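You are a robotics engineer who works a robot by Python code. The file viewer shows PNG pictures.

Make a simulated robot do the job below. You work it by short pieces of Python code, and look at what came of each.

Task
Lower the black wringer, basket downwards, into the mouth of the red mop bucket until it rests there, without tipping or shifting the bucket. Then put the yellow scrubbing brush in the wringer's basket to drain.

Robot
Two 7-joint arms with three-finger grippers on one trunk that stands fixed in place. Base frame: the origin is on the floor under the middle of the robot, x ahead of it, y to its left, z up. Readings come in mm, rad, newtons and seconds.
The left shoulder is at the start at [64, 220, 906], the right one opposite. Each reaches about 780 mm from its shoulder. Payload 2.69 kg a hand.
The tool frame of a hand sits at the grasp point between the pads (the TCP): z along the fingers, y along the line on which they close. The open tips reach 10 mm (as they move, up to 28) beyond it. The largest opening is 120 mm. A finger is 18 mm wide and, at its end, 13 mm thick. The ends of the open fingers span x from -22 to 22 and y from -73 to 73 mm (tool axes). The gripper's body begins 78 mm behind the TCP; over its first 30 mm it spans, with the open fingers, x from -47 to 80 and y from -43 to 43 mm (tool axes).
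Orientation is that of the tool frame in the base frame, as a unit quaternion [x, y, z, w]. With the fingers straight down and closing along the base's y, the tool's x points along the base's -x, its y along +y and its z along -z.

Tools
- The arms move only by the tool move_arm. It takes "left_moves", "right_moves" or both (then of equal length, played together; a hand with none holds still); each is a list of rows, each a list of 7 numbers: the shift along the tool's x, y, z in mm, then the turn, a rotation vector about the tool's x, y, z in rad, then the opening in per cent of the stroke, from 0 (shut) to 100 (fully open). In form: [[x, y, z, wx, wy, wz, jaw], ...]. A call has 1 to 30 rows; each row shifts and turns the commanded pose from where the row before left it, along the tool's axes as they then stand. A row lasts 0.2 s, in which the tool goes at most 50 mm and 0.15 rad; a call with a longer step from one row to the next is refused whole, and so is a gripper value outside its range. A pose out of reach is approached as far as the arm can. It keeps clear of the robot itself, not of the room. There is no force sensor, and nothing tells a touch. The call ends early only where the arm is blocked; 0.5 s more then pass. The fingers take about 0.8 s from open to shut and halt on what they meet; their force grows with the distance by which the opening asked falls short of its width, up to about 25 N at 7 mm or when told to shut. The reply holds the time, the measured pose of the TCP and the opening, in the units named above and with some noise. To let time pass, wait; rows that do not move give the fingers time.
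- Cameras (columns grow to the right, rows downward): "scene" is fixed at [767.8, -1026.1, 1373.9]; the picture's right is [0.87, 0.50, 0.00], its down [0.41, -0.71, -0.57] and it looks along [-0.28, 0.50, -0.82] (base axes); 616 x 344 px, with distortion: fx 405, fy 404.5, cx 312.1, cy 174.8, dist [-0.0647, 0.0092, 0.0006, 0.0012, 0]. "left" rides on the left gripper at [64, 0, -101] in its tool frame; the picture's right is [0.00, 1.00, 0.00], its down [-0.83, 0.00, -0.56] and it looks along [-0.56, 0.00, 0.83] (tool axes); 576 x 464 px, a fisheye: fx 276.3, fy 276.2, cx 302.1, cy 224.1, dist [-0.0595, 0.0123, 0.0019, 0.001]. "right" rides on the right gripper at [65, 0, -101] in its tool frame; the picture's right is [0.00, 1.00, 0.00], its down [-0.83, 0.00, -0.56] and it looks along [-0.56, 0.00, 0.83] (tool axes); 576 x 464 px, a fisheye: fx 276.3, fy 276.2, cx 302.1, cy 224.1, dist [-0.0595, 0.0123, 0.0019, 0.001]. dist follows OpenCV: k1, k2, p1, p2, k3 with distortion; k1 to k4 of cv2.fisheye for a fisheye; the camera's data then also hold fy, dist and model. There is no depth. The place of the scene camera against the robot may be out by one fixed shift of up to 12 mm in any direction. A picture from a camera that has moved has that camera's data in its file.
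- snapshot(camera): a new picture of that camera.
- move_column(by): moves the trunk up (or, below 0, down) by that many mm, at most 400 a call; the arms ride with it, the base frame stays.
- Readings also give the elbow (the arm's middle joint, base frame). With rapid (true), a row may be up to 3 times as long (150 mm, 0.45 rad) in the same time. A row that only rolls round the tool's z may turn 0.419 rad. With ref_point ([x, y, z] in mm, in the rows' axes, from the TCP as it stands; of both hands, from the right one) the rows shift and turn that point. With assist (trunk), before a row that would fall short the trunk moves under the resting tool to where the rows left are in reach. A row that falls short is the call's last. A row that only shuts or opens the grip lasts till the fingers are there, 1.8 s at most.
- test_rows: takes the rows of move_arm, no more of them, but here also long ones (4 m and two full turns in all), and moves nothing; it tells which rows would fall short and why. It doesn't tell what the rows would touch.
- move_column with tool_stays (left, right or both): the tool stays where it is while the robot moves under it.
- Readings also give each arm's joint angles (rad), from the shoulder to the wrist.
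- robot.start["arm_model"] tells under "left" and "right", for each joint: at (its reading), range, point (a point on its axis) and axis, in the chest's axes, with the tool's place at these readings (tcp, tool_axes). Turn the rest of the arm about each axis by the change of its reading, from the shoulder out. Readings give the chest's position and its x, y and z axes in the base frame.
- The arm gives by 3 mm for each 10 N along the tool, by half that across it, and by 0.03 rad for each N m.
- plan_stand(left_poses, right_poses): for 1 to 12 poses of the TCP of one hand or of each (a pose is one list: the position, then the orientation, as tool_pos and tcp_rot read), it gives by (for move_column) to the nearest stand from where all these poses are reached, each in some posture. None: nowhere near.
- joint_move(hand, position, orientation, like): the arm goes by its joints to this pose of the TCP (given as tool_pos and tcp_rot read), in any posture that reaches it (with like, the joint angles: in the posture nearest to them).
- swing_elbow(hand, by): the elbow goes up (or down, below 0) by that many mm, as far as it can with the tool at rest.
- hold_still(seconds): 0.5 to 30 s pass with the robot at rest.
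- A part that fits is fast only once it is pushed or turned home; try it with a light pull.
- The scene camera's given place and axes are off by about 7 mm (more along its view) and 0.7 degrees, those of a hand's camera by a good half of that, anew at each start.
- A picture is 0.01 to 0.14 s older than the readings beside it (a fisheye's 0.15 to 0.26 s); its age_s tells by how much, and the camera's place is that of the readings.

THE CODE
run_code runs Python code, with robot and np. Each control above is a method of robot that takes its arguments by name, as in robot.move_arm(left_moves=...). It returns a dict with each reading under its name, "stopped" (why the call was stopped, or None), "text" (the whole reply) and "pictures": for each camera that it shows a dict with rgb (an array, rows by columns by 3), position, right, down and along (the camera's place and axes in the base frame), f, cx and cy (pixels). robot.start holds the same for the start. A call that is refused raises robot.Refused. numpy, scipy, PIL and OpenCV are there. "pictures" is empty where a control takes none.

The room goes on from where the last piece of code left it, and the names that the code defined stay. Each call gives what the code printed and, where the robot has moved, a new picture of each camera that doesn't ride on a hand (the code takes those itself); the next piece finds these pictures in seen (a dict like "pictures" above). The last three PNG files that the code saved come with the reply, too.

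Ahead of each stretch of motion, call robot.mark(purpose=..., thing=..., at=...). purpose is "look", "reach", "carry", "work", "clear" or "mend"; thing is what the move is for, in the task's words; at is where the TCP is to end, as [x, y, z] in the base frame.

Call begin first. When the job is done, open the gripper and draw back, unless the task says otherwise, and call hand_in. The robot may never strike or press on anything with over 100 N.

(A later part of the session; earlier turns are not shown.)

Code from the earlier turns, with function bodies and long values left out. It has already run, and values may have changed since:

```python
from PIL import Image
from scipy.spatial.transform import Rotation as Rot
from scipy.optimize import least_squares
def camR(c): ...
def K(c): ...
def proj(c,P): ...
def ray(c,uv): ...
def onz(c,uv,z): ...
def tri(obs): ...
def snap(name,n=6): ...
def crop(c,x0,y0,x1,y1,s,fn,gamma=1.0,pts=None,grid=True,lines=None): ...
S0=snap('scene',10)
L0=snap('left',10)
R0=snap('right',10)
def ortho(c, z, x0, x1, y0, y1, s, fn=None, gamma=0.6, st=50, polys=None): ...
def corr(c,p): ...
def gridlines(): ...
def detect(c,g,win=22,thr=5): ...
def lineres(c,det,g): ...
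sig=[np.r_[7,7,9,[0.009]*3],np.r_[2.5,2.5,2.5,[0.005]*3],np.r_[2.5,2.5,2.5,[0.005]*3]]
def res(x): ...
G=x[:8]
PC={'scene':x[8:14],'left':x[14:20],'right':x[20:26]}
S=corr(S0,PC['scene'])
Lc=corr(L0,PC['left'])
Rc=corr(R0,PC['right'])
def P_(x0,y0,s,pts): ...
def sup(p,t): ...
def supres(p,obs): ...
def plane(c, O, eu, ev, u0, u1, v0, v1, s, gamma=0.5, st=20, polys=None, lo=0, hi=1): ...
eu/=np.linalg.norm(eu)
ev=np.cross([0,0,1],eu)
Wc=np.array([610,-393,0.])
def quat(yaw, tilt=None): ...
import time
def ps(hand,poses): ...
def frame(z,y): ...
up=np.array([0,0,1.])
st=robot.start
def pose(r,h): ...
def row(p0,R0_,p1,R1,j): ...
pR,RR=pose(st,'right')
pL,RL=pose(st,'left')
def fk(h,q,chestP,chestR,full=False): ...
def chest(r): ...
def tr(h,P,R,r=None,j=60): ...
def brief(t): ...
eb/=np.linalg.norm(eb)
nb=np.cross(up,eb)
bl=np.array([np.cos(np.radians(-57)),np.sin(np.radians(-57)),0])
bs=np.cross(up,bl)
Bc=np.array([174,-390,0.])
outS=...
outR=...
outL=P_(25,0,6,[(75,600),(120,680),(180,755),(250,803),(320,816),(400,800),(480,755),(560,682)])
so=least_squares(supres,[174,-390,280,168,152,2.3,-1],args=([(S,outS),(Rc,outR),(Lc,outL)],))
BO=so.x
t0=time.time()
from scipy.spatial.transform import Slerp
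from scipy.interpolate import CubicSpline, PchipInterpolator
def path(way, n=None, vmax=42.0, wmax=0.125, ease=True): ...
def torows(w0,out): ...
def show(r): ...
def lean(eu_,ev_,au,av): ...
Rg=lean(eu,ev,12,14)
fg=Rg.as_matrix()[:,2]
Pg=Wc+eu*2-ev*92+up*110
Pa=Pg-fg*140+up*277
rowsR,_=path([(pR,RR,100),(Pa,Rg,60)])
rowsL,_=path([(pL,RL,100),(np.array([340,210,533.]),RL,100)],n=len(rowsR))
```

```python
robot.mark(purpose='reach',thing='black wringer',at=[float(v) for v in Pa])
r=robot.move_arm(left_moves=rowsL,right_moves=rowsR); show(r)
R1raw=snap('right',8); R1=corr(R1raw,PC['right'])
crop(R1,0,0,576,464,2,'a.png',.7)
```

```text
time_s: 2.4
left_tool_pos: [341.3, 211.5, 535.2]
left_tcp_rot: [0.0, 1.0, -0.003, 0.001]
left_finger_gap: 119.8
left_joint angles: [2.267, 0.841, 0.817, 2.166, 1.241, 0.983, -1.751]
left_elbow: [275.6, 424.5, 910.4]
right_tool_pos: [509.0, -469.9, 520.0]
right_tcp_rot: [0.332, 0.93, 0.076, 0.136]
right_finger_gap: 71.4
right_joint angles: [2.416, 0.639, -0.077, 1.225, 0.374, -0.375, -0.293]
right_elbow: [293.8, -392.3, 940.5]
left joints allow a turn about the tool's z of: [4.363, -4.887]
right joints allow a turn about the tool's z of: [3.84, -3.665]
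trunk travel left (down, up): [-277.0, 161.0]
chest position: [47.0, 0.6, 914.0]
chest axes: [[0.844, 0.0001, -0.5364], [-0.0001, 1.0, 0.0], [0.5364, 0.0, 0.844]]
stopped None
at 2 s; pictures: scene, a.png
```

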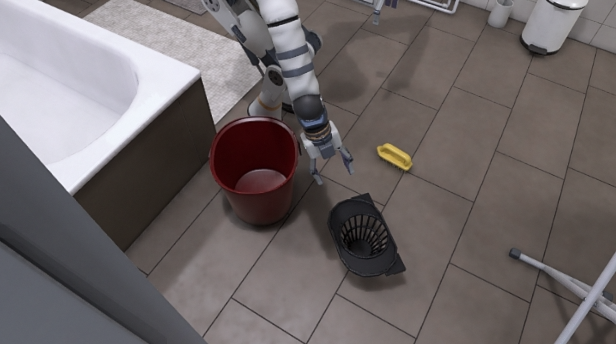

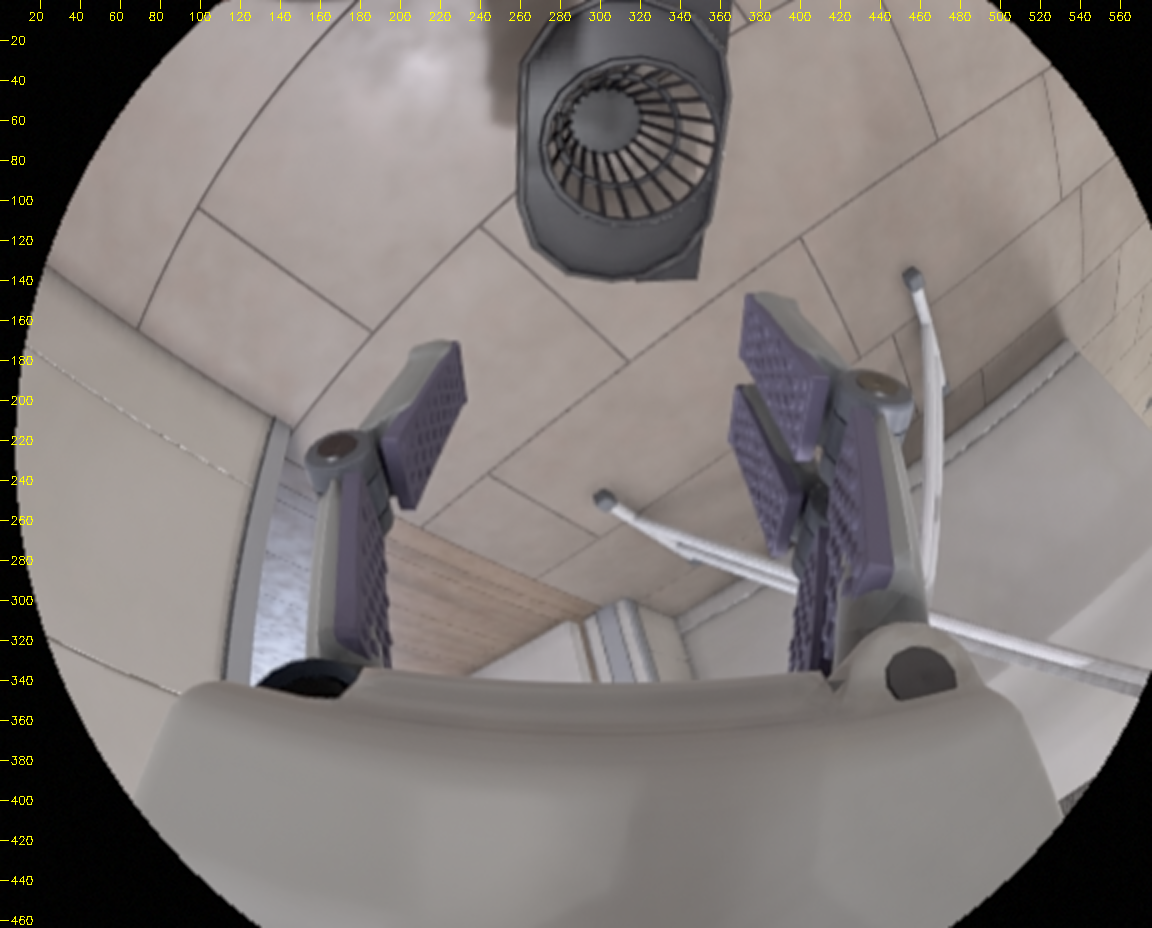

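```python
r1=r
robot.mark(purpose='reach',thing='black wringer',at=[508,-470,245])
r=robot.move_column(by=-277); show(r)
R2raw=snap('right',10); R2=corr(R2raw,PC['right'])
L2raw=snap('left',6); L2=corr(L2raw,PC['left'])
crop(R2,0,0,576,464,2,'a.png',.6)
crop(L2,0,0,576,464,2,'b.png',.7)
```

```text
time_s: 6.3
left_tool_pos: [340.1, 209.8, 256.8]
left_tcp_rot: [0.0, 1.0, 0.0, 0.0]
left_finger_gap: 119.8
left_joint angles: [2.712, 0.644, 0.442, 2.381, 0.963, 0.771, -1.292]
left_elbow: [364.7, 384.1, 685.2]
right_tool_pos: [510.8, -470.3, 243.5]
right_tcp_rot: [0.332, 0.93, 0.078, 0.139]
right_finger_gap: 71.4
right_joint angles: [2.836, 0.827, -0.084, 1.524, 0.187, -0.169, -0.319]
right_elbow: [321.3, -437.4, 690.9]
trunk travel left (down, up): [0.0, 438.0]
chest position: [117.0, 0.2, 647.1]
chest axes: [[0.6745, 0.0, -0.7383], [0.0, 1.0, 0.0], [0.7383, 0.0, 0.6745]]
stopped None
at 6 s; pictures: scene, a.png, b.png
```

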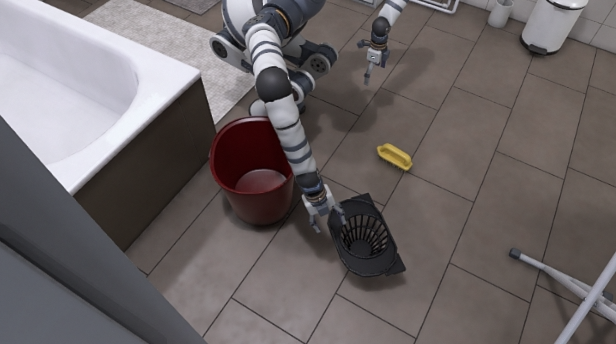

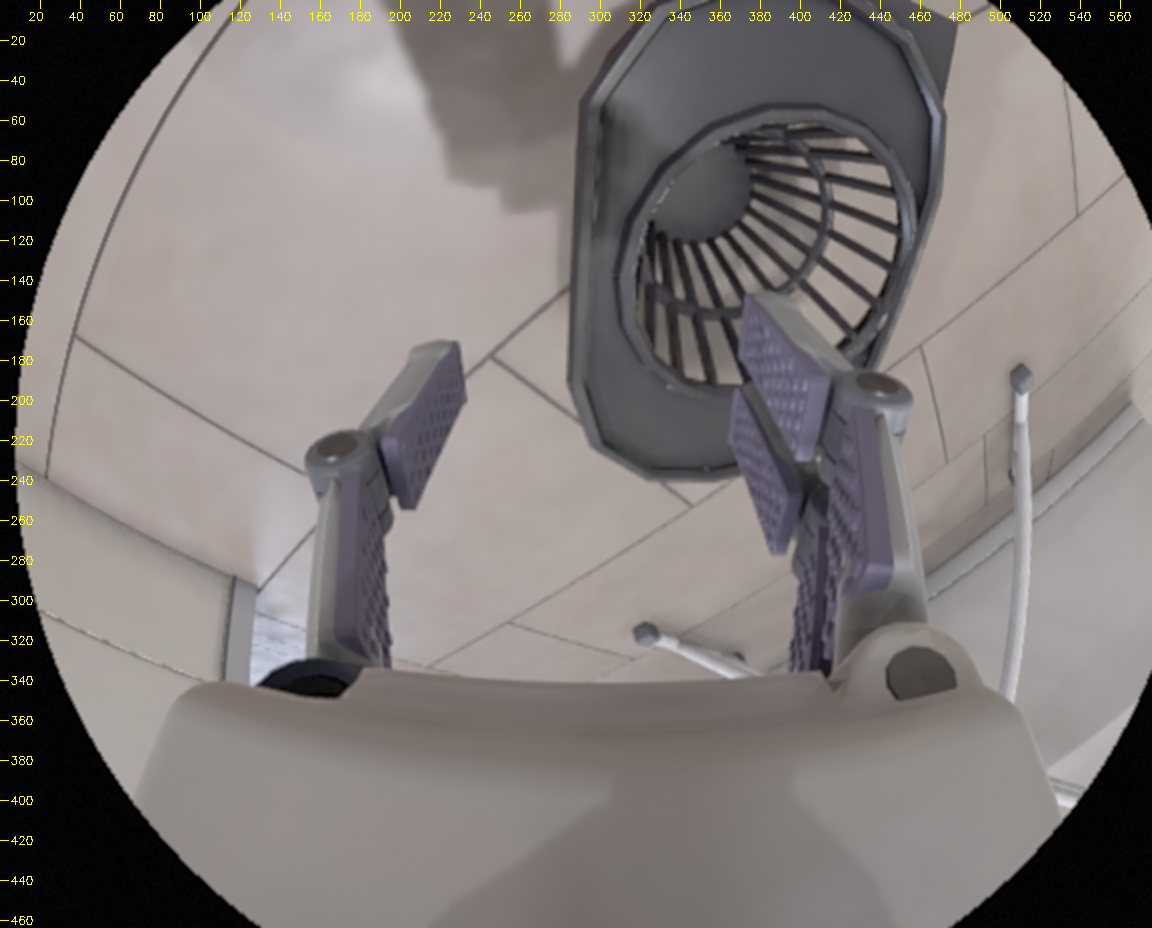

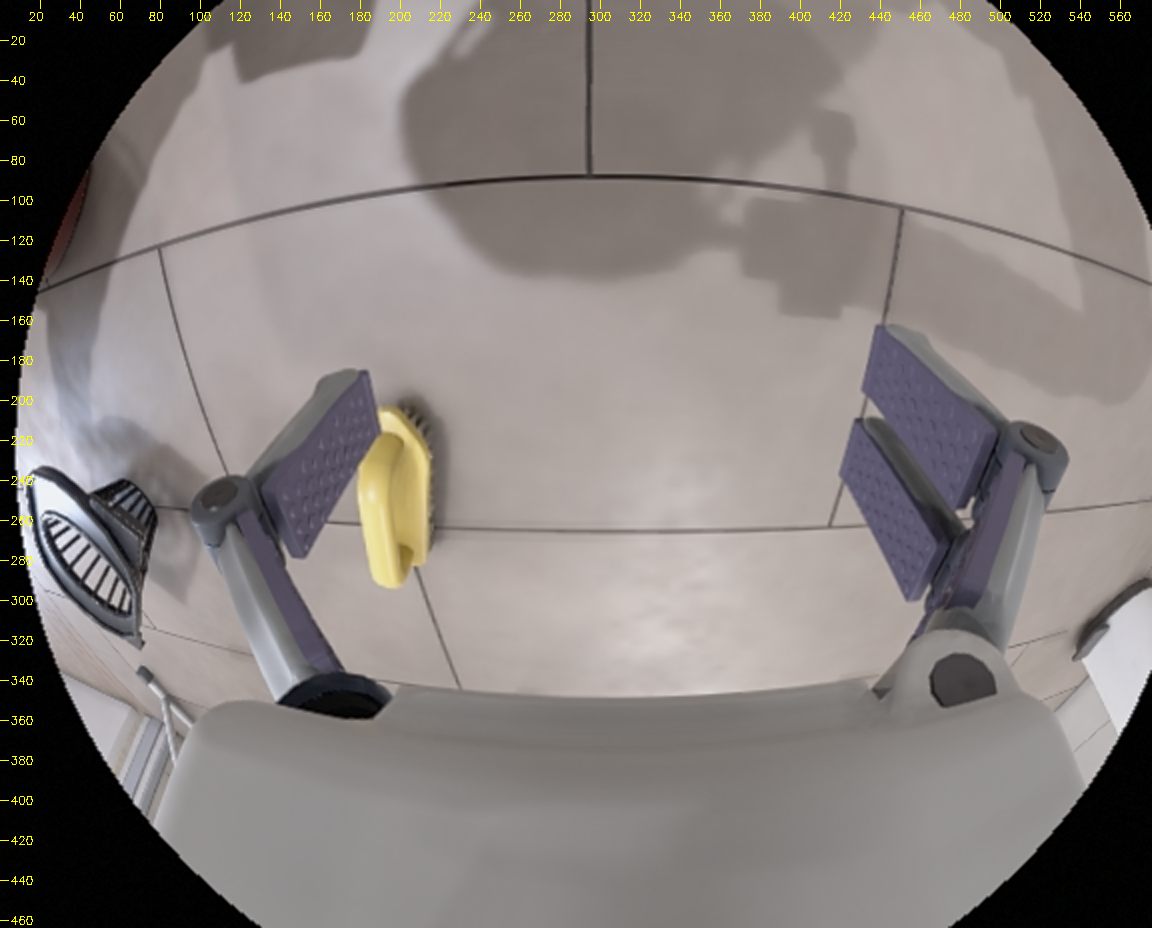

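```python
r2=r
views=[('scene',S0),('left',L0),('right',R0),('right',R1raw),('right',R2raw),('left',L2raw)]
def calib(views,x0=None):
    dets=[detect(corr(c,PC[n]),G,win=14,thr=4) for n,c in views]; print([len(d) for d in dets])
    names=['scene','left','right']; nv=len(views)
    def cam(x,j):
        n,c=views[j]; k=names.index(n)
        return corr(c,x[8+6*k:14+6*k]+(x[26+6*j:32+6*j] if n!='scene' else 0))
    def res(x):
        g=x[:8]; rr=[[g[6],(g[7]-300)/1.5]]
        for k in range(3): rr.append(x[8+6*k:14+6*k]/sig[k])
        rr.append(x[26:]/np.tile([.4,.4,.4,.001,.001,.001],nv))
        for j in range(nv):
            c=cam(x,j); e=lineres(c,dets[j],g)
            P=onz(c,np.array([d[3] for d in dets[j]]),0); D=np.linalg.norm(P-c['position'],axis=1)
            e=e/(D*D/c['position'][2]/c['f']*.3)
            rr.append(np.sign(e)*np.sqrt(2*(np.sqrt(1+e*e)-1)))
        return np.concatenate(rr)
    so=least_squares(res,np.r_[G,PC['scene'],PC['left'],PC['right'],np.zeros(6*nv)],x_scale=np.r_[1,.001,1,1,1,1,1,1,np.tile([1,1,1,.001,.001,.001],3+nv)])
    x=so.x; print(x[:8]); print(x[8:].reshape(-1,6))
    return x,[cam(x,j) for j in range(nv)]
x,cs=calib(views)
G=x[:8]; PC={'scene':x[8:14],'left':x[14:20],'right':x[20:26]}
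S,Lc,Rc,R1,R2,L2=cs
print('tabA',tri([(S,(368,192.3)),(Rc,(338.3,214)),(Lc,(222.5,190))]))
print('tabB',tri([(S,(405.5,269.3)),(Rc,(265,281)),(Lc,(170,266.5)),(R1,(348.5,139.5))]))
crop(R2,270,0,490,250,4,'a.png',.6)
crop(R1,250,0,375,150,7,'b.png',.6)
crop(L2,5,222,95,335,9,'c.png',.6)
```

```text
[189, 76, 83, 61, 47, 47]
[  12.2323    0.0032  193.0067 -184.8294   11.8299 -281.6211    0.      300.0736]
[[ 3.2766  2.6196  5.5063  0.0024  0.0027  0.0172]
 [-3.4909  2.8069 -1.2888  0.009   0.0022  0.0116]
 [ 0.8749  6.0784 -3.1588  0.0017  0.0038 -0.0017]
 [ 0.     -0.      0.      0.     -0.      0.    ]
 [ 0.2564  0.1021  0.0913  0.0006 -0.0018  0.0008]
 [ 0.199   0.1139  0.0677  0.0009 -0.0012 -0.0012]
 [-0.4451 -0.0779 -0.771  -0.0019  0.0023  0.0005]
 [ 0.2685  0.1196  0.6225  0.0011 -0.0009  0.0005]
 [-0.3458 -0.0303 -0.1243 -0.0002  0.0019 -0.0004]]
tabA (array([ 548.7689, -230.8672,  109.7542]), [1.0, 1.6, 1.5])
tabB (array([ 787.6271, -436.1538,  114.0992]), [0.9, 0.8, 1.0, 1.8])
at 6 s; pictures: a.png, b.png, c.png
```

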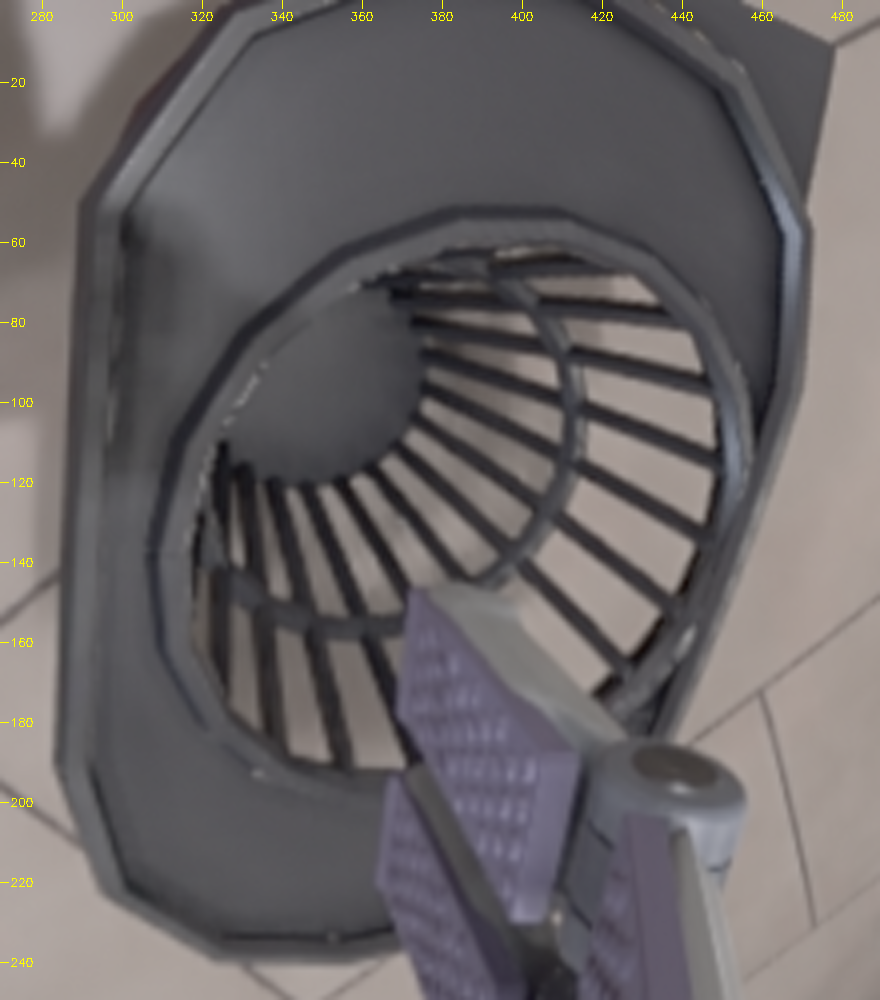

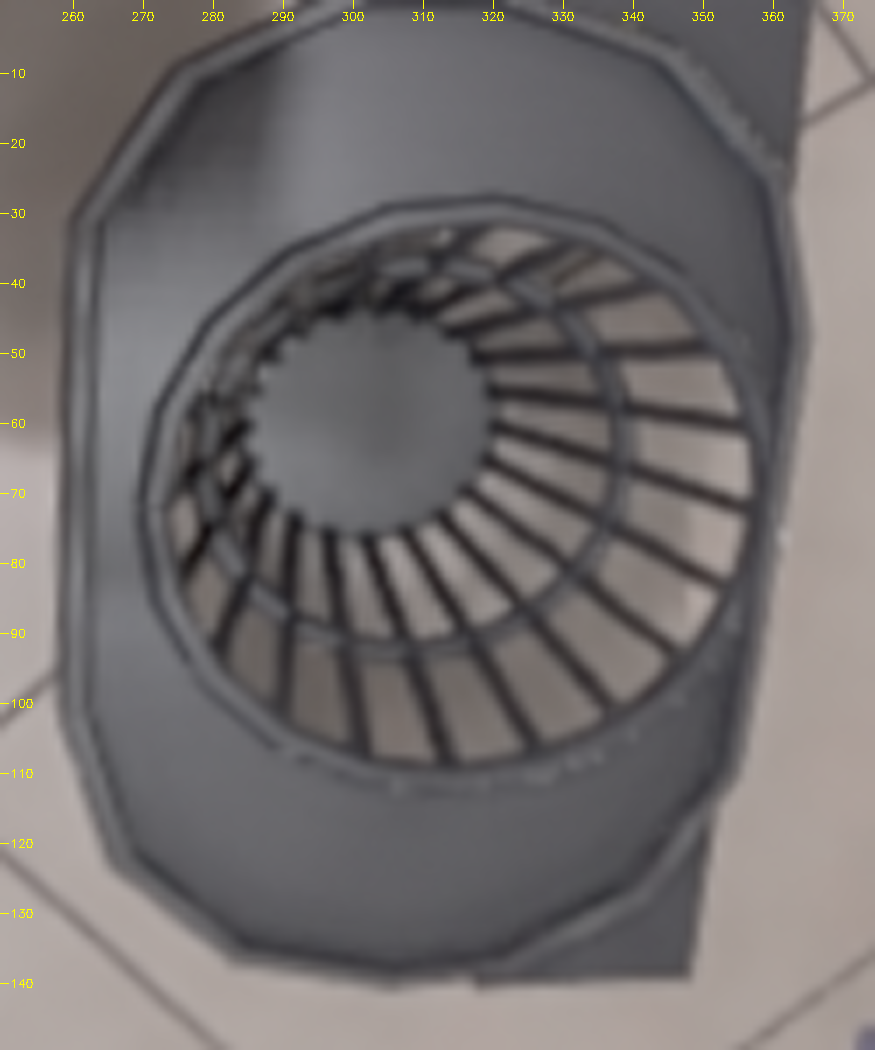

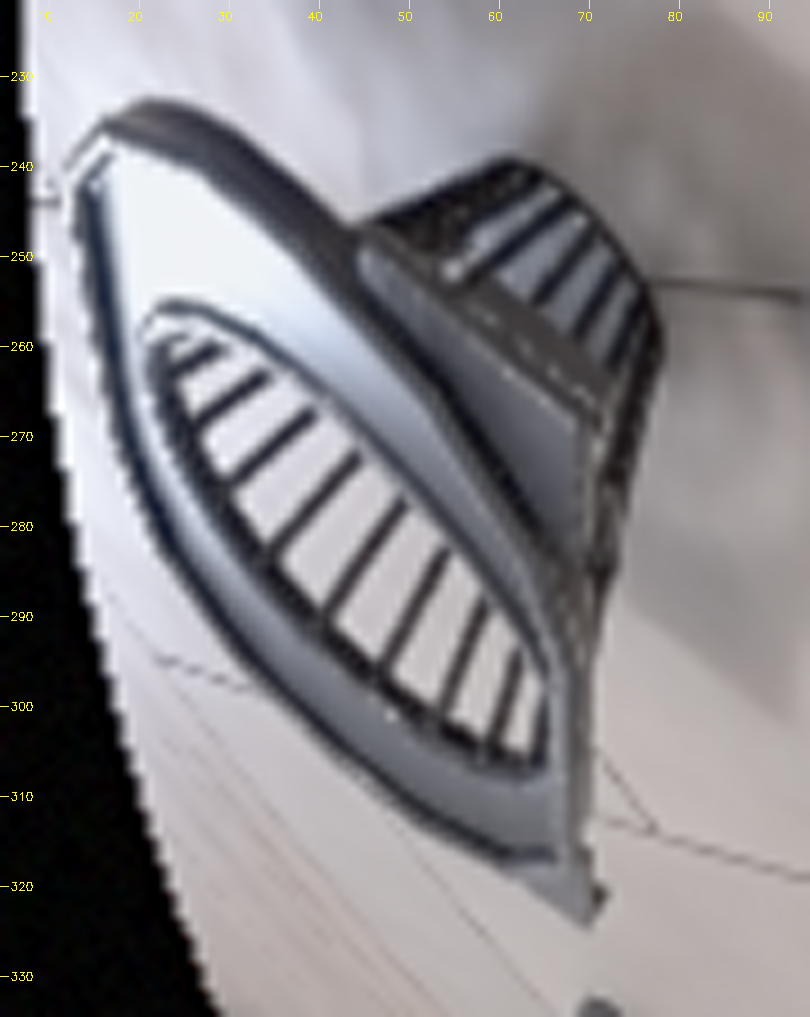

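```python
def two(c,b1,b2,s,fn,g=.8):
    crop(c,*b1,s,'t1.png',g); crop(c,*b2,s,'t2.png',g)
    a=np.hstack([np.array(Image.open('t1.png')),np.array(Image.open('t2.png'))]); 
    import os; os.remove('t1.png'); os.remove('t2.png'); Image.fromarray(a).save(fn)
two(Rc,(115,150,205,310),(400,150,500,310),6,'a.png')
two(R2,(175,135,255,290),(350,135,440,290),6,'b.png')
def totool(c,r,h='right'):
    p,R=pose(r,h); d=dict(c); Ri=R.inv()
    d['position']=Ri.apply(c['position']-p)
    for k in('right','down','along'): d[k]=Ri.apply(c[k])
    return d
for c,rr in((R0,st),(R1raw,r1),(R2raw,r2),(Rc,st),(R2,r2)):
    t=totool(c,rr); print(t['position'],t['right'],t['along'])
```

```text
[ 63.1  -0.5 -99.5] [0.0045 1.     0.0012] [-0.5572  0.0015  0.8304]
[ 64.5666   2.4369 -99.8684] [0.0036 0.9999 0.0021] [-0.5559  0.0002  0.8312]
[  65.5654   -1.3156 -100.0409] [-0.0002  1.      0.0004] [-0.5571 -0.0005  0.8304]
[  59.6854    0.5966 -105.5159] [0.0007 1.     0.0017] [-0.5593 -0.001   0.8289]
[  61.8314   -0.1706 -105.5998] [-0.0028  1.      0.0022] [-0.5594 -0.0034  0.8289]
at 6 s; pictures: a.png, b.png
```

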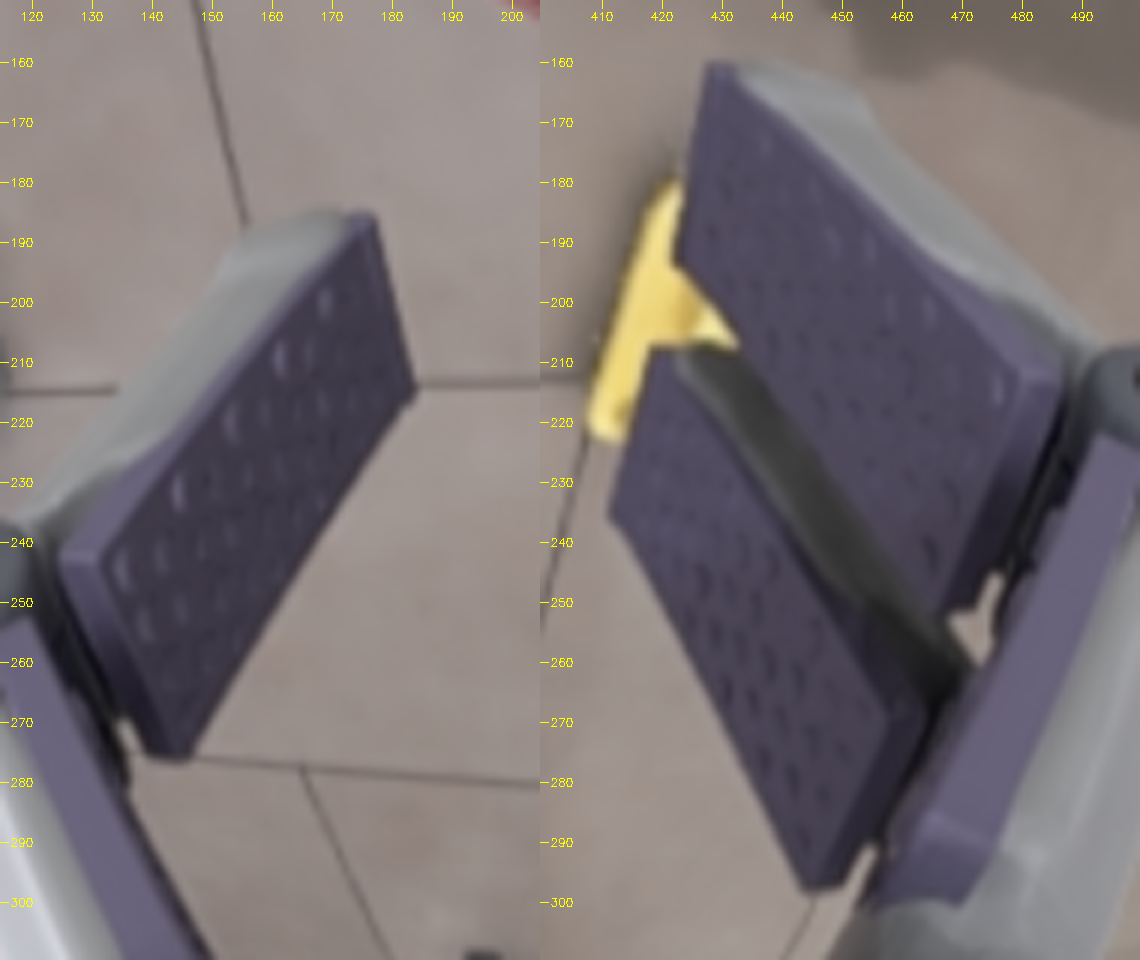

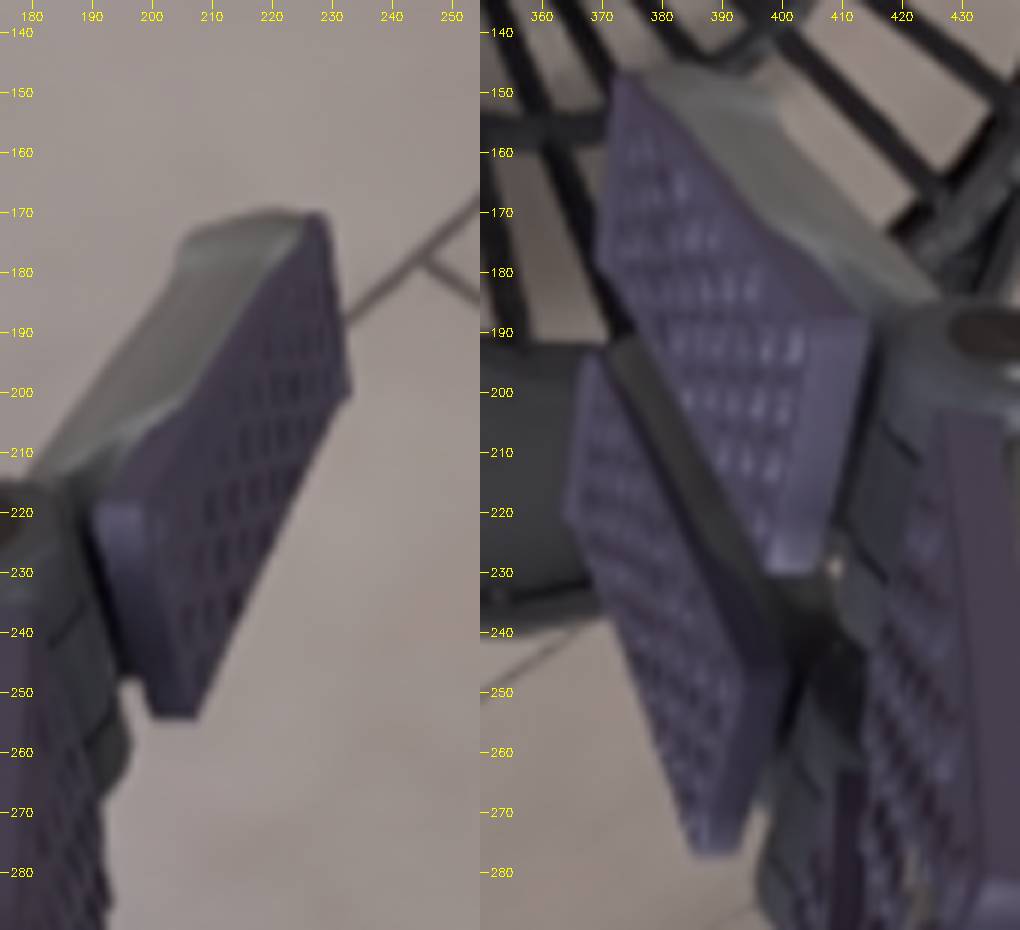

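```python
rs=[robot.snapshot(camera='right') for i in range(12)]
print(rs[0].keys())
if 'right_tool_pos' in rs[0]:
    print(np.std([q['right_tool_pos'] for q in rs],0),np.mean([q['right_tool_pos'] for q in rs],0))
    T=[totool(q['pictures']['right'],q) for q in rs]
    print(np.mean([t['position'] for t in T],0),np.std([t['position'] for t in T],0),np.mean([t['along'] for t in T],0))
print(np.std([q['pictures']['right']['position'] for q in rs],0))
nom=dict(R0); nom['position']=np.array([65,0,-101.]); nom['right']=np.array([0,1,0.]); nom['along']=np.array([-.5567,0,.8307]); nom['down']=np.array([-.8307,0,-.5567])
def ony(c,uv,y):
    v=ray(c,uv); return c['position']+v*((y-c['position'][1])/v[:,1])[:,None]
for c in (nom,corr(nom,PC['right'])):
    print(ony(c,[(177.3,185.7),(184.4,215.3),(131,242),(146.5,276)],-60)); print(ony(c,[(427.4,160.3),(421.7,193),(418,207.5),(411,235.5),(443.5,298),(479,211.5)],60))
    print(ony(c,[(229.2,170.7),(233.3,200.3),(198.5,219.5),(207.5,254.3)],-35.7)); print(ony(c,[(372.3,146.5),(369,178),(367,192),(363.3,221),(385,277),(405.5,188)],35.7)); print()
```

```text
dict_keys(['stopped', 'text', 'taken', 'pictures'])
[0. 0. 0.]
[[ 13.0149 -60.       9.7456]
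 [ -3.9669 -60.       9.9724]
 [ 14.3545 -60.     -36.7069]
 [ -2.462  -60.     -36.2959]]
[[ 24.4081  60.      14.468 ]
 [  6.9771  60.      13.6166]
 [ -1.7765  60.      14.0852]
 [-19.6623  60.      14.0454]
 [-17.5114  60.     -34.2254]
 [ 25.1465  60.     -33.8518]]
[[ 14.6027 -35.7     21.1929]
 [ -2.3616 -35.7     21.7076]
 [ 16.2844 -35.7    -25.4588]
 [  0.463  -35.7    -25.178 ]]
[[ 24.0393  35.7     31.0336]
 [  6.1723  35.7     30.9872]
 [ -2.6407  35.7     31.6617]
 [-21.4826  35.7     31.2976]
 [-16.8349  35.7    -19.8226]
 [ 25.5768  35.7    -19.7764]]

[[  9.3704 -60.       4.3362]
 [ -7.6673 -60.       4.4239]
 [ 10.7072 -60.     -42.3428]
 [ -6.1958 -60.     -42.0218]]
[[ 21.0398  60.       7.6011]
 [  3.691   60.       6.8426]
 [ -5.0383  60.       7.3552]
 [-22.899   60.       7.4083]
 [-20.5226  60.     -40.7258]
 [ 21.9245  60.     -40.4531]]
[[ 10.6406 -35.7     16.464 ]
 [ -6.4091 -35.7     16.7457]
 [ 12.2717 -35.7    -30.506 ]
 [ -3.6819 -35.7    -30.3688]]
[[ 20.9162  35.7     23.3938]
 [  3.1662  35.7     23.5535]
 [ -5.6168  35.7     24.3289]
 [-24.437   35.7     24.1844]
 [-19.4435  35.7    -26.821 ]
 [ 22.6476  35.7    -27.0478]]
at 6 s; pictures: none, as the robot has not moved
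```

```python
fobs=[((177.3,185.7),0,-1,0,1,0),((184.4,215.3),0,-1,0,-1,0),((131,242),0,-1,0,1,1),((146.5,276),0,-1,0,-1,1),
((427.4,160.3),0,1,1,1,0),((421.7,193),0,1,1,-1,0),((418,207.5),0,1,-1,1,0),((411,235.5),0,1,-1,-1,0),((443.5,298),0,1,-1,-1,1),((479,211.5),0,1,1,1,1),
((229.2,170.7),1,-1,0,1,0),((233.3,200.3),1,-1,0,-1,0),((198.5,219.5),1,-1,0,1,1),((207.5,254.3),1,-1,0,-1,1),
((372.3,146.5),1,1,1,1,0),((369,178),1,1,1,-1,0),((367,192),1,1,-1,1,0),((363.3,221),1,1,-1,-1,0),((385,277),1,1,-1,-1,1),((405.5,188),1,1,1,1,1)]
def fres(p,q):
    z=q[:2]; Lp,w,o,dg=q[2:6]; c=corr(nom,p); rr=[]
    for uv,k,s,fi,e,b in fobs:
        P=[fi*o+e*w,s*([60,35.7][k]+dg),z[k]-b*Lp]; rr+=list((proj(c,P)[0]-uv)/.7)
    return np.r_[rr,(z[0]-10)/1.,(o+w-22)/.5,dg/.7]
so=least_squares(lambda x:np.r_[fres(x[:6],x[6:]),x[:3]/4,(x[3:6]-PC['right'][3:])/.003],np.r_[PC['right'],10,24,47,9,13,0]); print(so.x,np.round(so.fun,1)); print(corr(nom,so.x[:6])['position'])
q0=so.x[6:]
def calib2(views,dets=None):
    if dets is None: dets=[detect(corr(c,PC[n]),G,win=14,thr=4) for n,c in views]
    names=['scene','left','right']; nv=len(views)
    def cam(x,j):
        n,c=views[j]; k=names.index(n)
        return corr(c,x[8+6*k:14+6*k]+(x[32+6*j:38+6*j] if n!='scene' else 0))
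    def res(x):
        g=x[:8]; rr=[[g[6],(g[7]-300)/1.]]
        for k in range(3): rr.append(x[8+6*k:14+6*k]/sig[k])
        rr.append(x[32:]/np.tile([1,1,1,.002,.002,.002],nv)); rr.append(fres(x[20:26],x[26:32]))
        for j in range(nv):
            c=cam(x,j); e=lineres(c,dets[j],g)
            P=onz(c,np.array([d[3] for d in dets[j]]),0); D=np.linalg.norm(P-c['position'],axis=1)
            e=e/(D*D/c['position'][2]/c['f']*.4)
            rr.append(np.sign(e)*np.sqrt(2*(np.sqrt(1+e*e)-1)))
        return np.concatenate(rr)
    so=least_squares(res,np.r_[G,PC['scene'],PC['left'],PC['right'],q0,np.zeros(6*nv)],x_scale=np.r_[1,.001,1,1,1,1,1,1,np.tile([1,1,1,.001,.001,.001],3),np.ones(6),np.tile([1,1,1,.001,.001,.001],nv)])
    x=so.x; print(x[:8]); print(x[8:].reshape(-1,6))
    return x,[cam(x,j) for j in range(nv)]
x,cs=calib2(views)
G=x[:8]; PC={'scene':x[8:14],'left':x[14:20],'right':x[20:26]}
S,Lc,Rc,R1,R2,L2=cs
tA=tri([(S,(368,192.3)),(Rc,(338.3,214)),(Lc,(222.5,190)),(R2,(478.3,10.8))]); tB=tri([(S,(405.5,269.3)),(Rc,(265,281)),(Lc,(170,266.5)),(R1,(348.5,139.5))]); print(tA,tB)
eu=tB[0]-tA[0]; print(np.linalg.norm(eu)); eu[2]=0; eu/=np.linalg.norm(eu); ev=np.cross(up,eu); print(eu)
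# circles: ring centre line, wall top corners
ring2=P_(270,0,4,[(177,555),(190,460),(255,345),(350,268),(455,228),(555,226),(640,255),(705,325),(738,420),(735,490),(700,600),(660,675),(340,790),(265,770),(212,715),(182,640)])
ring1=P_(250,0,7,[(155,505),(168,415),(215,330),(292,262),(390,218),(495,210),(595,232),(680,280),(740,355),(762,450),(750,580),(690,680),(590,750),(490,780),(390,778),(295,745),(220,685),(170,605)])
def circ(obs,x0):
    def f(p): return np.concatenate([np.linalg.norm(onz(c,uv,p[2])[:,:2]-p[:2],axis=1)-p[3] for c,uv in obs])
    so=least_squares(f,x0); print(so.x,np.round(so.fun,1)); return so.x
ringR0=P_(215,175,8,[(220,430),(260,350),(340,305),(450,285),(560,300),(660,350),(720,420),(735,500),(690,600),(580,675),(470,692),(360,660),(270,600),(228,520)])
RG=circ([(R2,ring2),(R1,ring1),(Rc,ringR0)],[612,-393,112,82])
Wc=np.array([RG[0],RG[1],0])
def W(P): P=np.atleast_2d(P)-Wc; return np.c_[P@eu,P@ev,P[:,2]]
print(W(tA[0]),W(tB[0]))
for a,b in(((103,215),(88,222)),((78,770),(78,712)),((112,888),(122,858)),((225,948),(238,950)),((245,22),(186,75))):
    P,e=tri([(R2,P_(270,0,4,[a])[0]),(R1,P_(250,0,7,[b])[0])]); print(W(P),e)
Image.fromarray(np.vstack([plane(c,Wc+[0,0,z],eu,ev,-180,180,-115,115,3,gamma=.7,hi=.45) for c,z in ((R1,120),(R2,120))])).save('a.png')
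```

```text
[ 1.5361  5.0814 -1.1092 -0.0055  0.0015 -0.001  10.2344 25.3662 47.3828  8.7219 13.0005  1.2723] [-1.4 -1.1 -1.7 -0.9  0.6  0.3 -0.2  1.1  0.8 -0.3 -0.  -0.9  0.6 -0.6  0.9 -1.3 -1.5  1.2 -0.9 -0.1 -1.  -0.2 -1.5 -0.7  2.1  0.   1.8  1.5  1.3
  0.2  1.4 -0.1  1.8  0.5  1.9 -2.  -2.   1.5 -2.6  0.   0.2 -0.6  1.8  0.4  1.3 -0.3 -2.4 -0.8  0.2]
[  61.3963    1.5361 -104.7502]
[  12.3502    0.0041  193.1348 -184.191    12.3217 -280.635    -0.      299.671 ]
[[ 4.3476  1.6364  8.2653  0.0025  0.0031  0.0181]
 [-2.8699  2.1968 -0.7413  0.0081  0.0015  0.0116]
 [ 1.6666  5.0965 -2.4007 -0.0006  0.0023 -0.0008]
 [ 9.1526 24.3013 47.3494  8.7805 13.0739  1.4426]
 [-0.      0.      0.      0.     -0.     -0.    ]
 [ 0.1632  0.1595  0.2855  0.0014 -0.002   0.0017]
 [ 0.3029  0.7451  0.2255  0.0032 -0.0005 -0.0013]
 [-0.7305 -0.1473 -1.3534 -0.0006  0.0026  0.0006]
 [ 0.4493  0.4349 -0.1307  0.0021 -0.0005  0.0006]
 [-0.6223  0.192  -0.4041 -0.0001  0.0022  0.0002]]
(array([ 548.6915, -229.5191,  111.7068]), [0.4, 1.7, 2.8, 3.1]) (array([ 787.1106, -434.3227,  113.8793]), [0.8, 0.7, 0.8, 1.6])
314.3133934256607
[ 0.7586 -0.6516  0.    ]
[ 614.6976 -395.6426  120.629    84.0939] [-2.5 -0.9 -0.4 -0.9 -0.8 -0.3  0.9 -0.  -0.4 -1.7 -1.4  3.7 -0.2  2.3  0.4 -1.4 -1.   0.   0.4  0.2  0.5 -0.   0.2  1.3  1.3 -1.2  0.2  1.3  0.7
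  0.8  0.5  0.1 -0.3 -0.2  1.9  3.3  0.1 -1.5 -1.   1.   2.4  1.1 -2.6 -2.7 -0.8 -2.3  0.2 -0.5]
[[-158.3165   83.0042  111.7068]] [[155.9894  83.0042 113.8793]]
[[ -79.0732 -102.0496  127.3933]] [1.5, 1.5]
[[  54.5673 -104.3709  128.9378]] [0.4, 0.4]
[[100.6977 -93.1429 124.9333]] [0.6, 0.6]
[[130.8464 -59.6614 127.3634]] [1.0, 1.0]
[[-119.4728  -78.9854  128.4755]] [0.0, 0.0]
at 6 s; pictures: a.png
```

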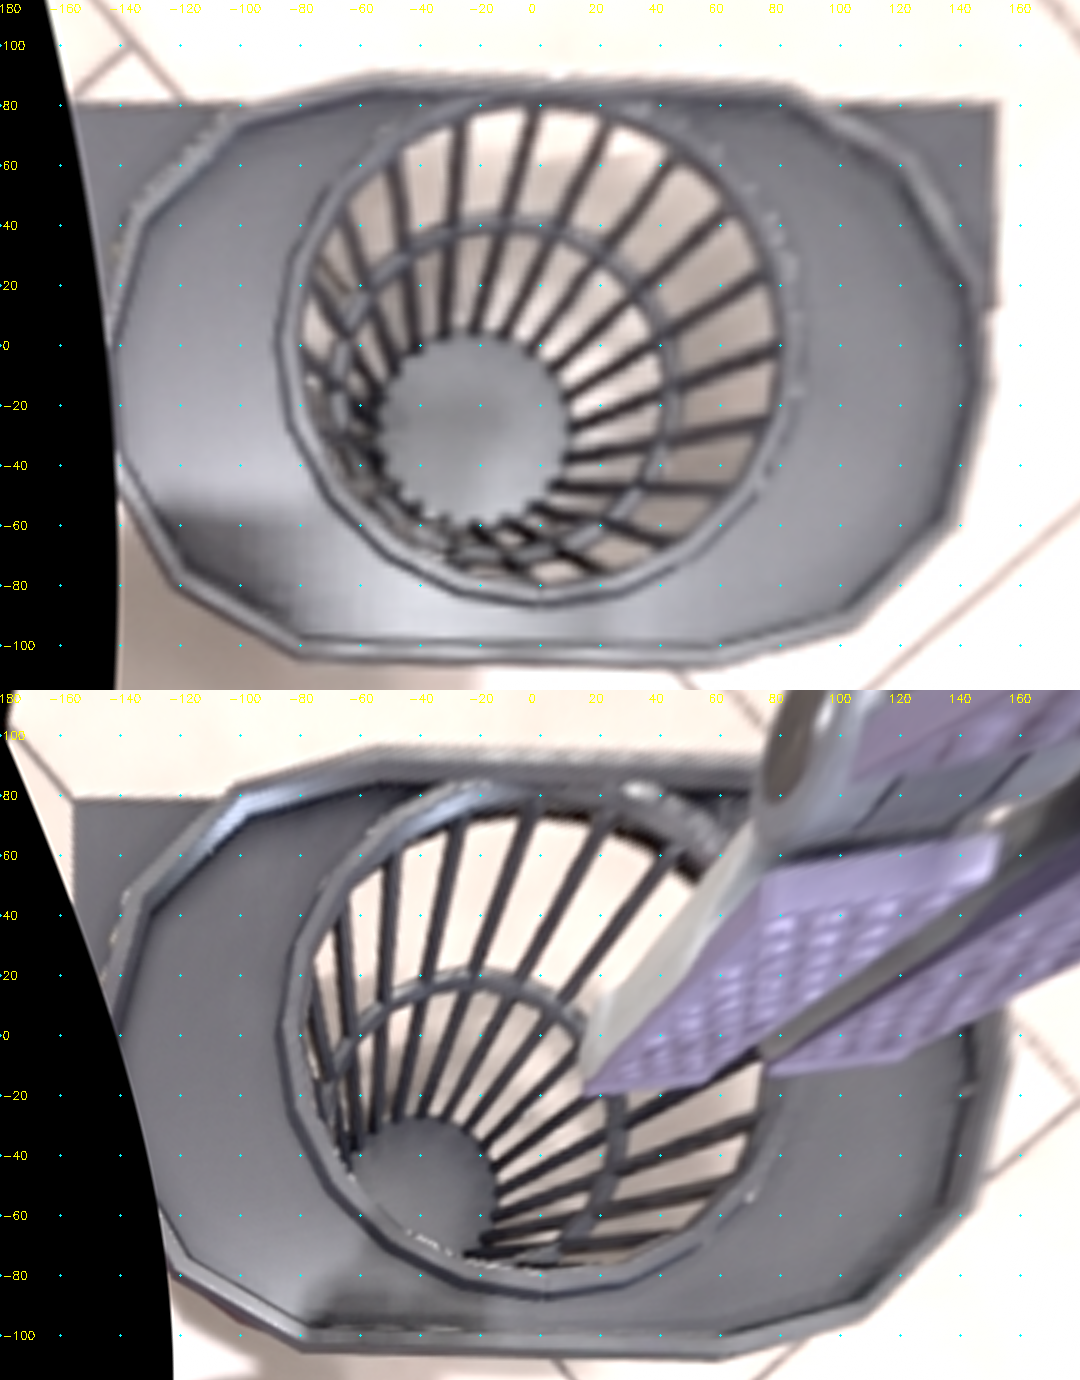

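```python
evg=Rot.from_euler('z',-0.02).apply(ev); eug=np.cross(evg,up)
Pg=Wc-evg*92.8+up*118.5
p0,R0_=pose(r2,'right')
for au in (0,5,10):
    Rg=lean(eug,evg,au,17); fg=Rg.as_matrix()[:,2]
    rows,_=path([(p0,R0_,60),(Pg-fg*55,Rg,44),(Pg,Rg,44)],vmax=30)
    print(au,len(rows),robot.test_rows(right_moves=rows)['text'])
print('tip',tri([(S,(377,146.7)),(Lc,(344.3,145))]))
for a in (10,20,30):
    for s in (0,8,16):
        f=eb*np.tan(np.radians(a))+nb*np.tan(np.radians(s))-up
        print('R brush',a,s,[tr('right',[x,35-(x-510)*.13,76],frame(f,nb),r2)[:170].replace('right hand would fall short: row 1 (row 1:','') for x in(515,)])
```

```text
0 6 right hand would fall short: row 6 (row 6: the arm is stretched; short by 5.0 mm and 0.0 rad; no clear posture reaches the last pose from here; it does with the tool turned by [-0.332, -0.367, -0.157] rad about the base axes; with assist the robot looks for a place from which the rows are in reach)
5 6 every row is in reach
10 6 every row is in reach
tip (array([467.3758,  43.1744,  34.9402]), [0.3, 0.3])
R brush 10 0 ['every row is in reach']
R brush 10 8 ['every row is in reach']
R brush 10 16 ['every row is in reach']
R brush 20 0 ['every row is in reach']
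R brush 20 8 ['every row is in reach']
R brush 20 16 ['every row is in reach']
R brush 30 0 ['every row is in reach']
R brush 30 8 ['every row is in reach']
R brush 30 16 ['every row is in reach']
at 6 s; pictures: scene
```

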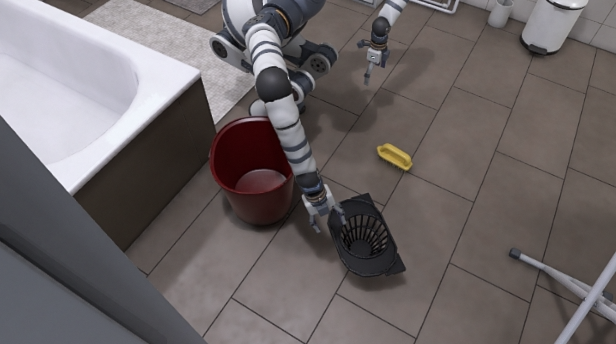

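```python
Rg=lean(eug,evg,8,17); fg=Rg.as_matrix()[:,2]
rows,_=path([(p0,R0_,60),(Pg-fg*55,Rg,44),(Pg,Rg,44)],vmax=28)
robot.mark(purpose='reach',thing='black wringer',at=[float(v) for v in Pg])
r=robot.move_arm(right_moves=rows); show(r); r3=r; print(Pg,Rg.as_quat())
R3raw=snap('right',6); R3=corr(R3raw,PC['right'])
crop(R3,0,0,576,464,2,'a.png',.6)
S3=corr(snap('scene',6),PC['scene']); crop(S3,300,170,420,295,8,'b.png',.6)
```

```text
time_s: 8.1
left_tool_pos: [339.9, 209.9, 256.9]
left_tcp_rot: [0.0, 1.0, 0.0, 0.0]
left_finger_gap: 119.8
left_joint angles: [2.714, 0.644, 0.442, 2.382, 0.963, 0.773, -1.292]
left_elbow: [364.7, 384.1, 685.2]
right_tool_pos: [551.4, -466.2, 117.9]
right_tcp_rot: [0.343, 0.926, 0.111, 0.115]
right_finger_gap: 52.8
right_joint angles: [2.07, 0.689, 0.374, 0.726, 0.311, -0.48, -0.325]
right_elbow: [339.8, -399.1, 528.8]
right joints allow a turn about the tool's z of: [3.665, -3.142]
trunk travel left (down, up): [0.0, 438.0]
chest position: [117.0, 0.2, 647.1]
chest axes: [[0.6745, 0.0, -0.7383], [0.0, 1.0, 0.0], [0.7383, 0.0, 0.6745]]
stopped None
[ 552.8329 -464.8134  118.5   ] [0.3426 0.9255 0.1119 0.1166]
at 8 s; pictures: scene, a.png, b.png
```

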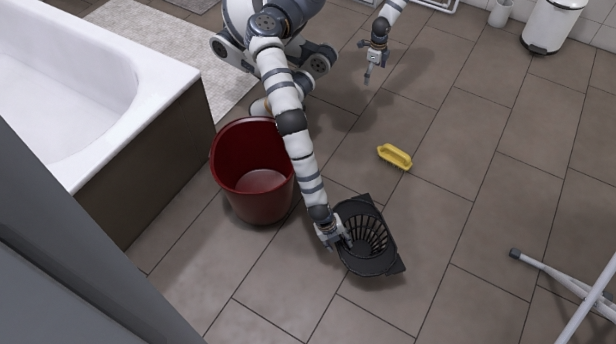

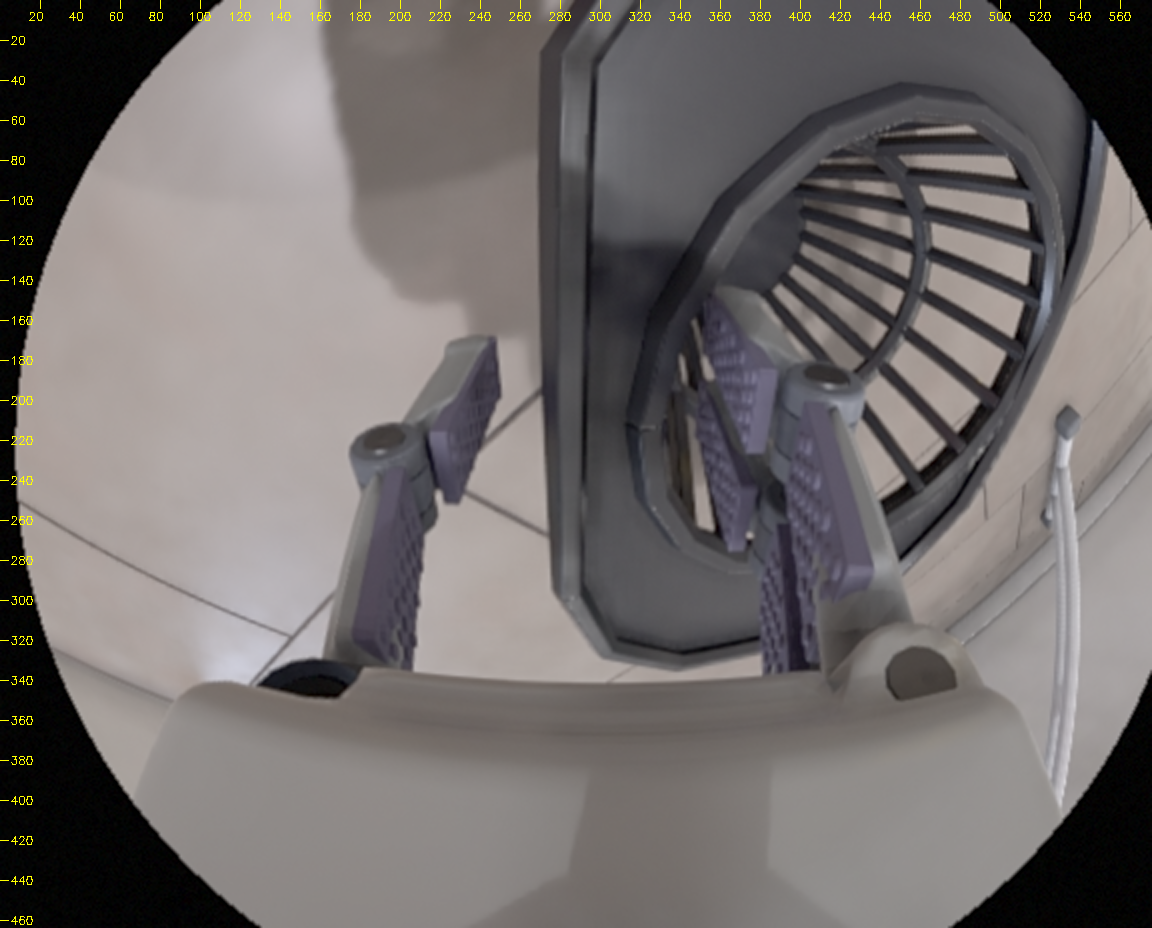

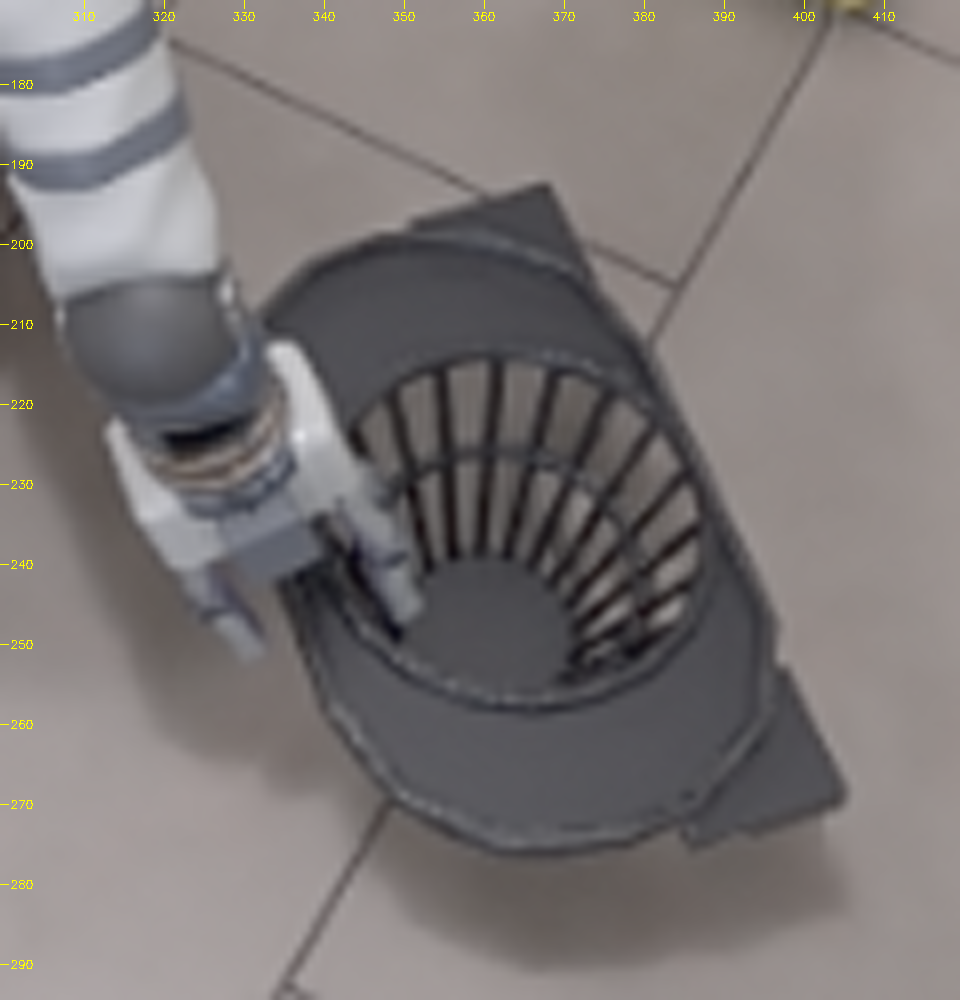

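```python
r=robot.move_arm(right_moves=[[0,1.5,0,0,0,0,30],[0,0,0,0,0,0,0]]); show(r); r4=r
R4=corr(snap('right',6),PC['right'])
crop(R4,0,0,576,464,2,'a.png',.6)
S4=corr(snap('scene',6),PC['scene']); crop(S4,300,170,420,295,8,'b.png',.6)
```

```text
time_s: 9.3
left_tool_pos: [339.9, 209.9, 256.9]
left_tcp_rot: [0.0, 1.0, 0.0, 0.0]
left_finger_gap: 119.8
left_joint angles: [2.712, 0.644, 0.442, 2.381, 0.963, 0.773, -1.292]
left_elbow: [364.7, 384.1, 685.2]
right_tool_pos: [552.5, -463.9, 119.2]
right_tcp_rot: [0.343, 0.925, 0.114, 0.118]
right_finger_gap: 34.0
right_joint angles: [2.075, 0.693, 0.379, 0.733, 0.312, -0.48, -0.33]
right_elbow: [342.2, -398.4, 535.4]
right joints allow a turn about the tool's z of: [3.665, -3.142]
trunk travel left (down, up): [0.0, 438.0]
chest position: [116.9, 0.3, 647.2]
chest axes: [[0.6746, -0.0001, -0.7381], [0.0, 1.0, -0.0001], [0.7381, 0.0001, 0.6746]]
stopped None
at 9 s; pictures: scene, a.png, b.png
```

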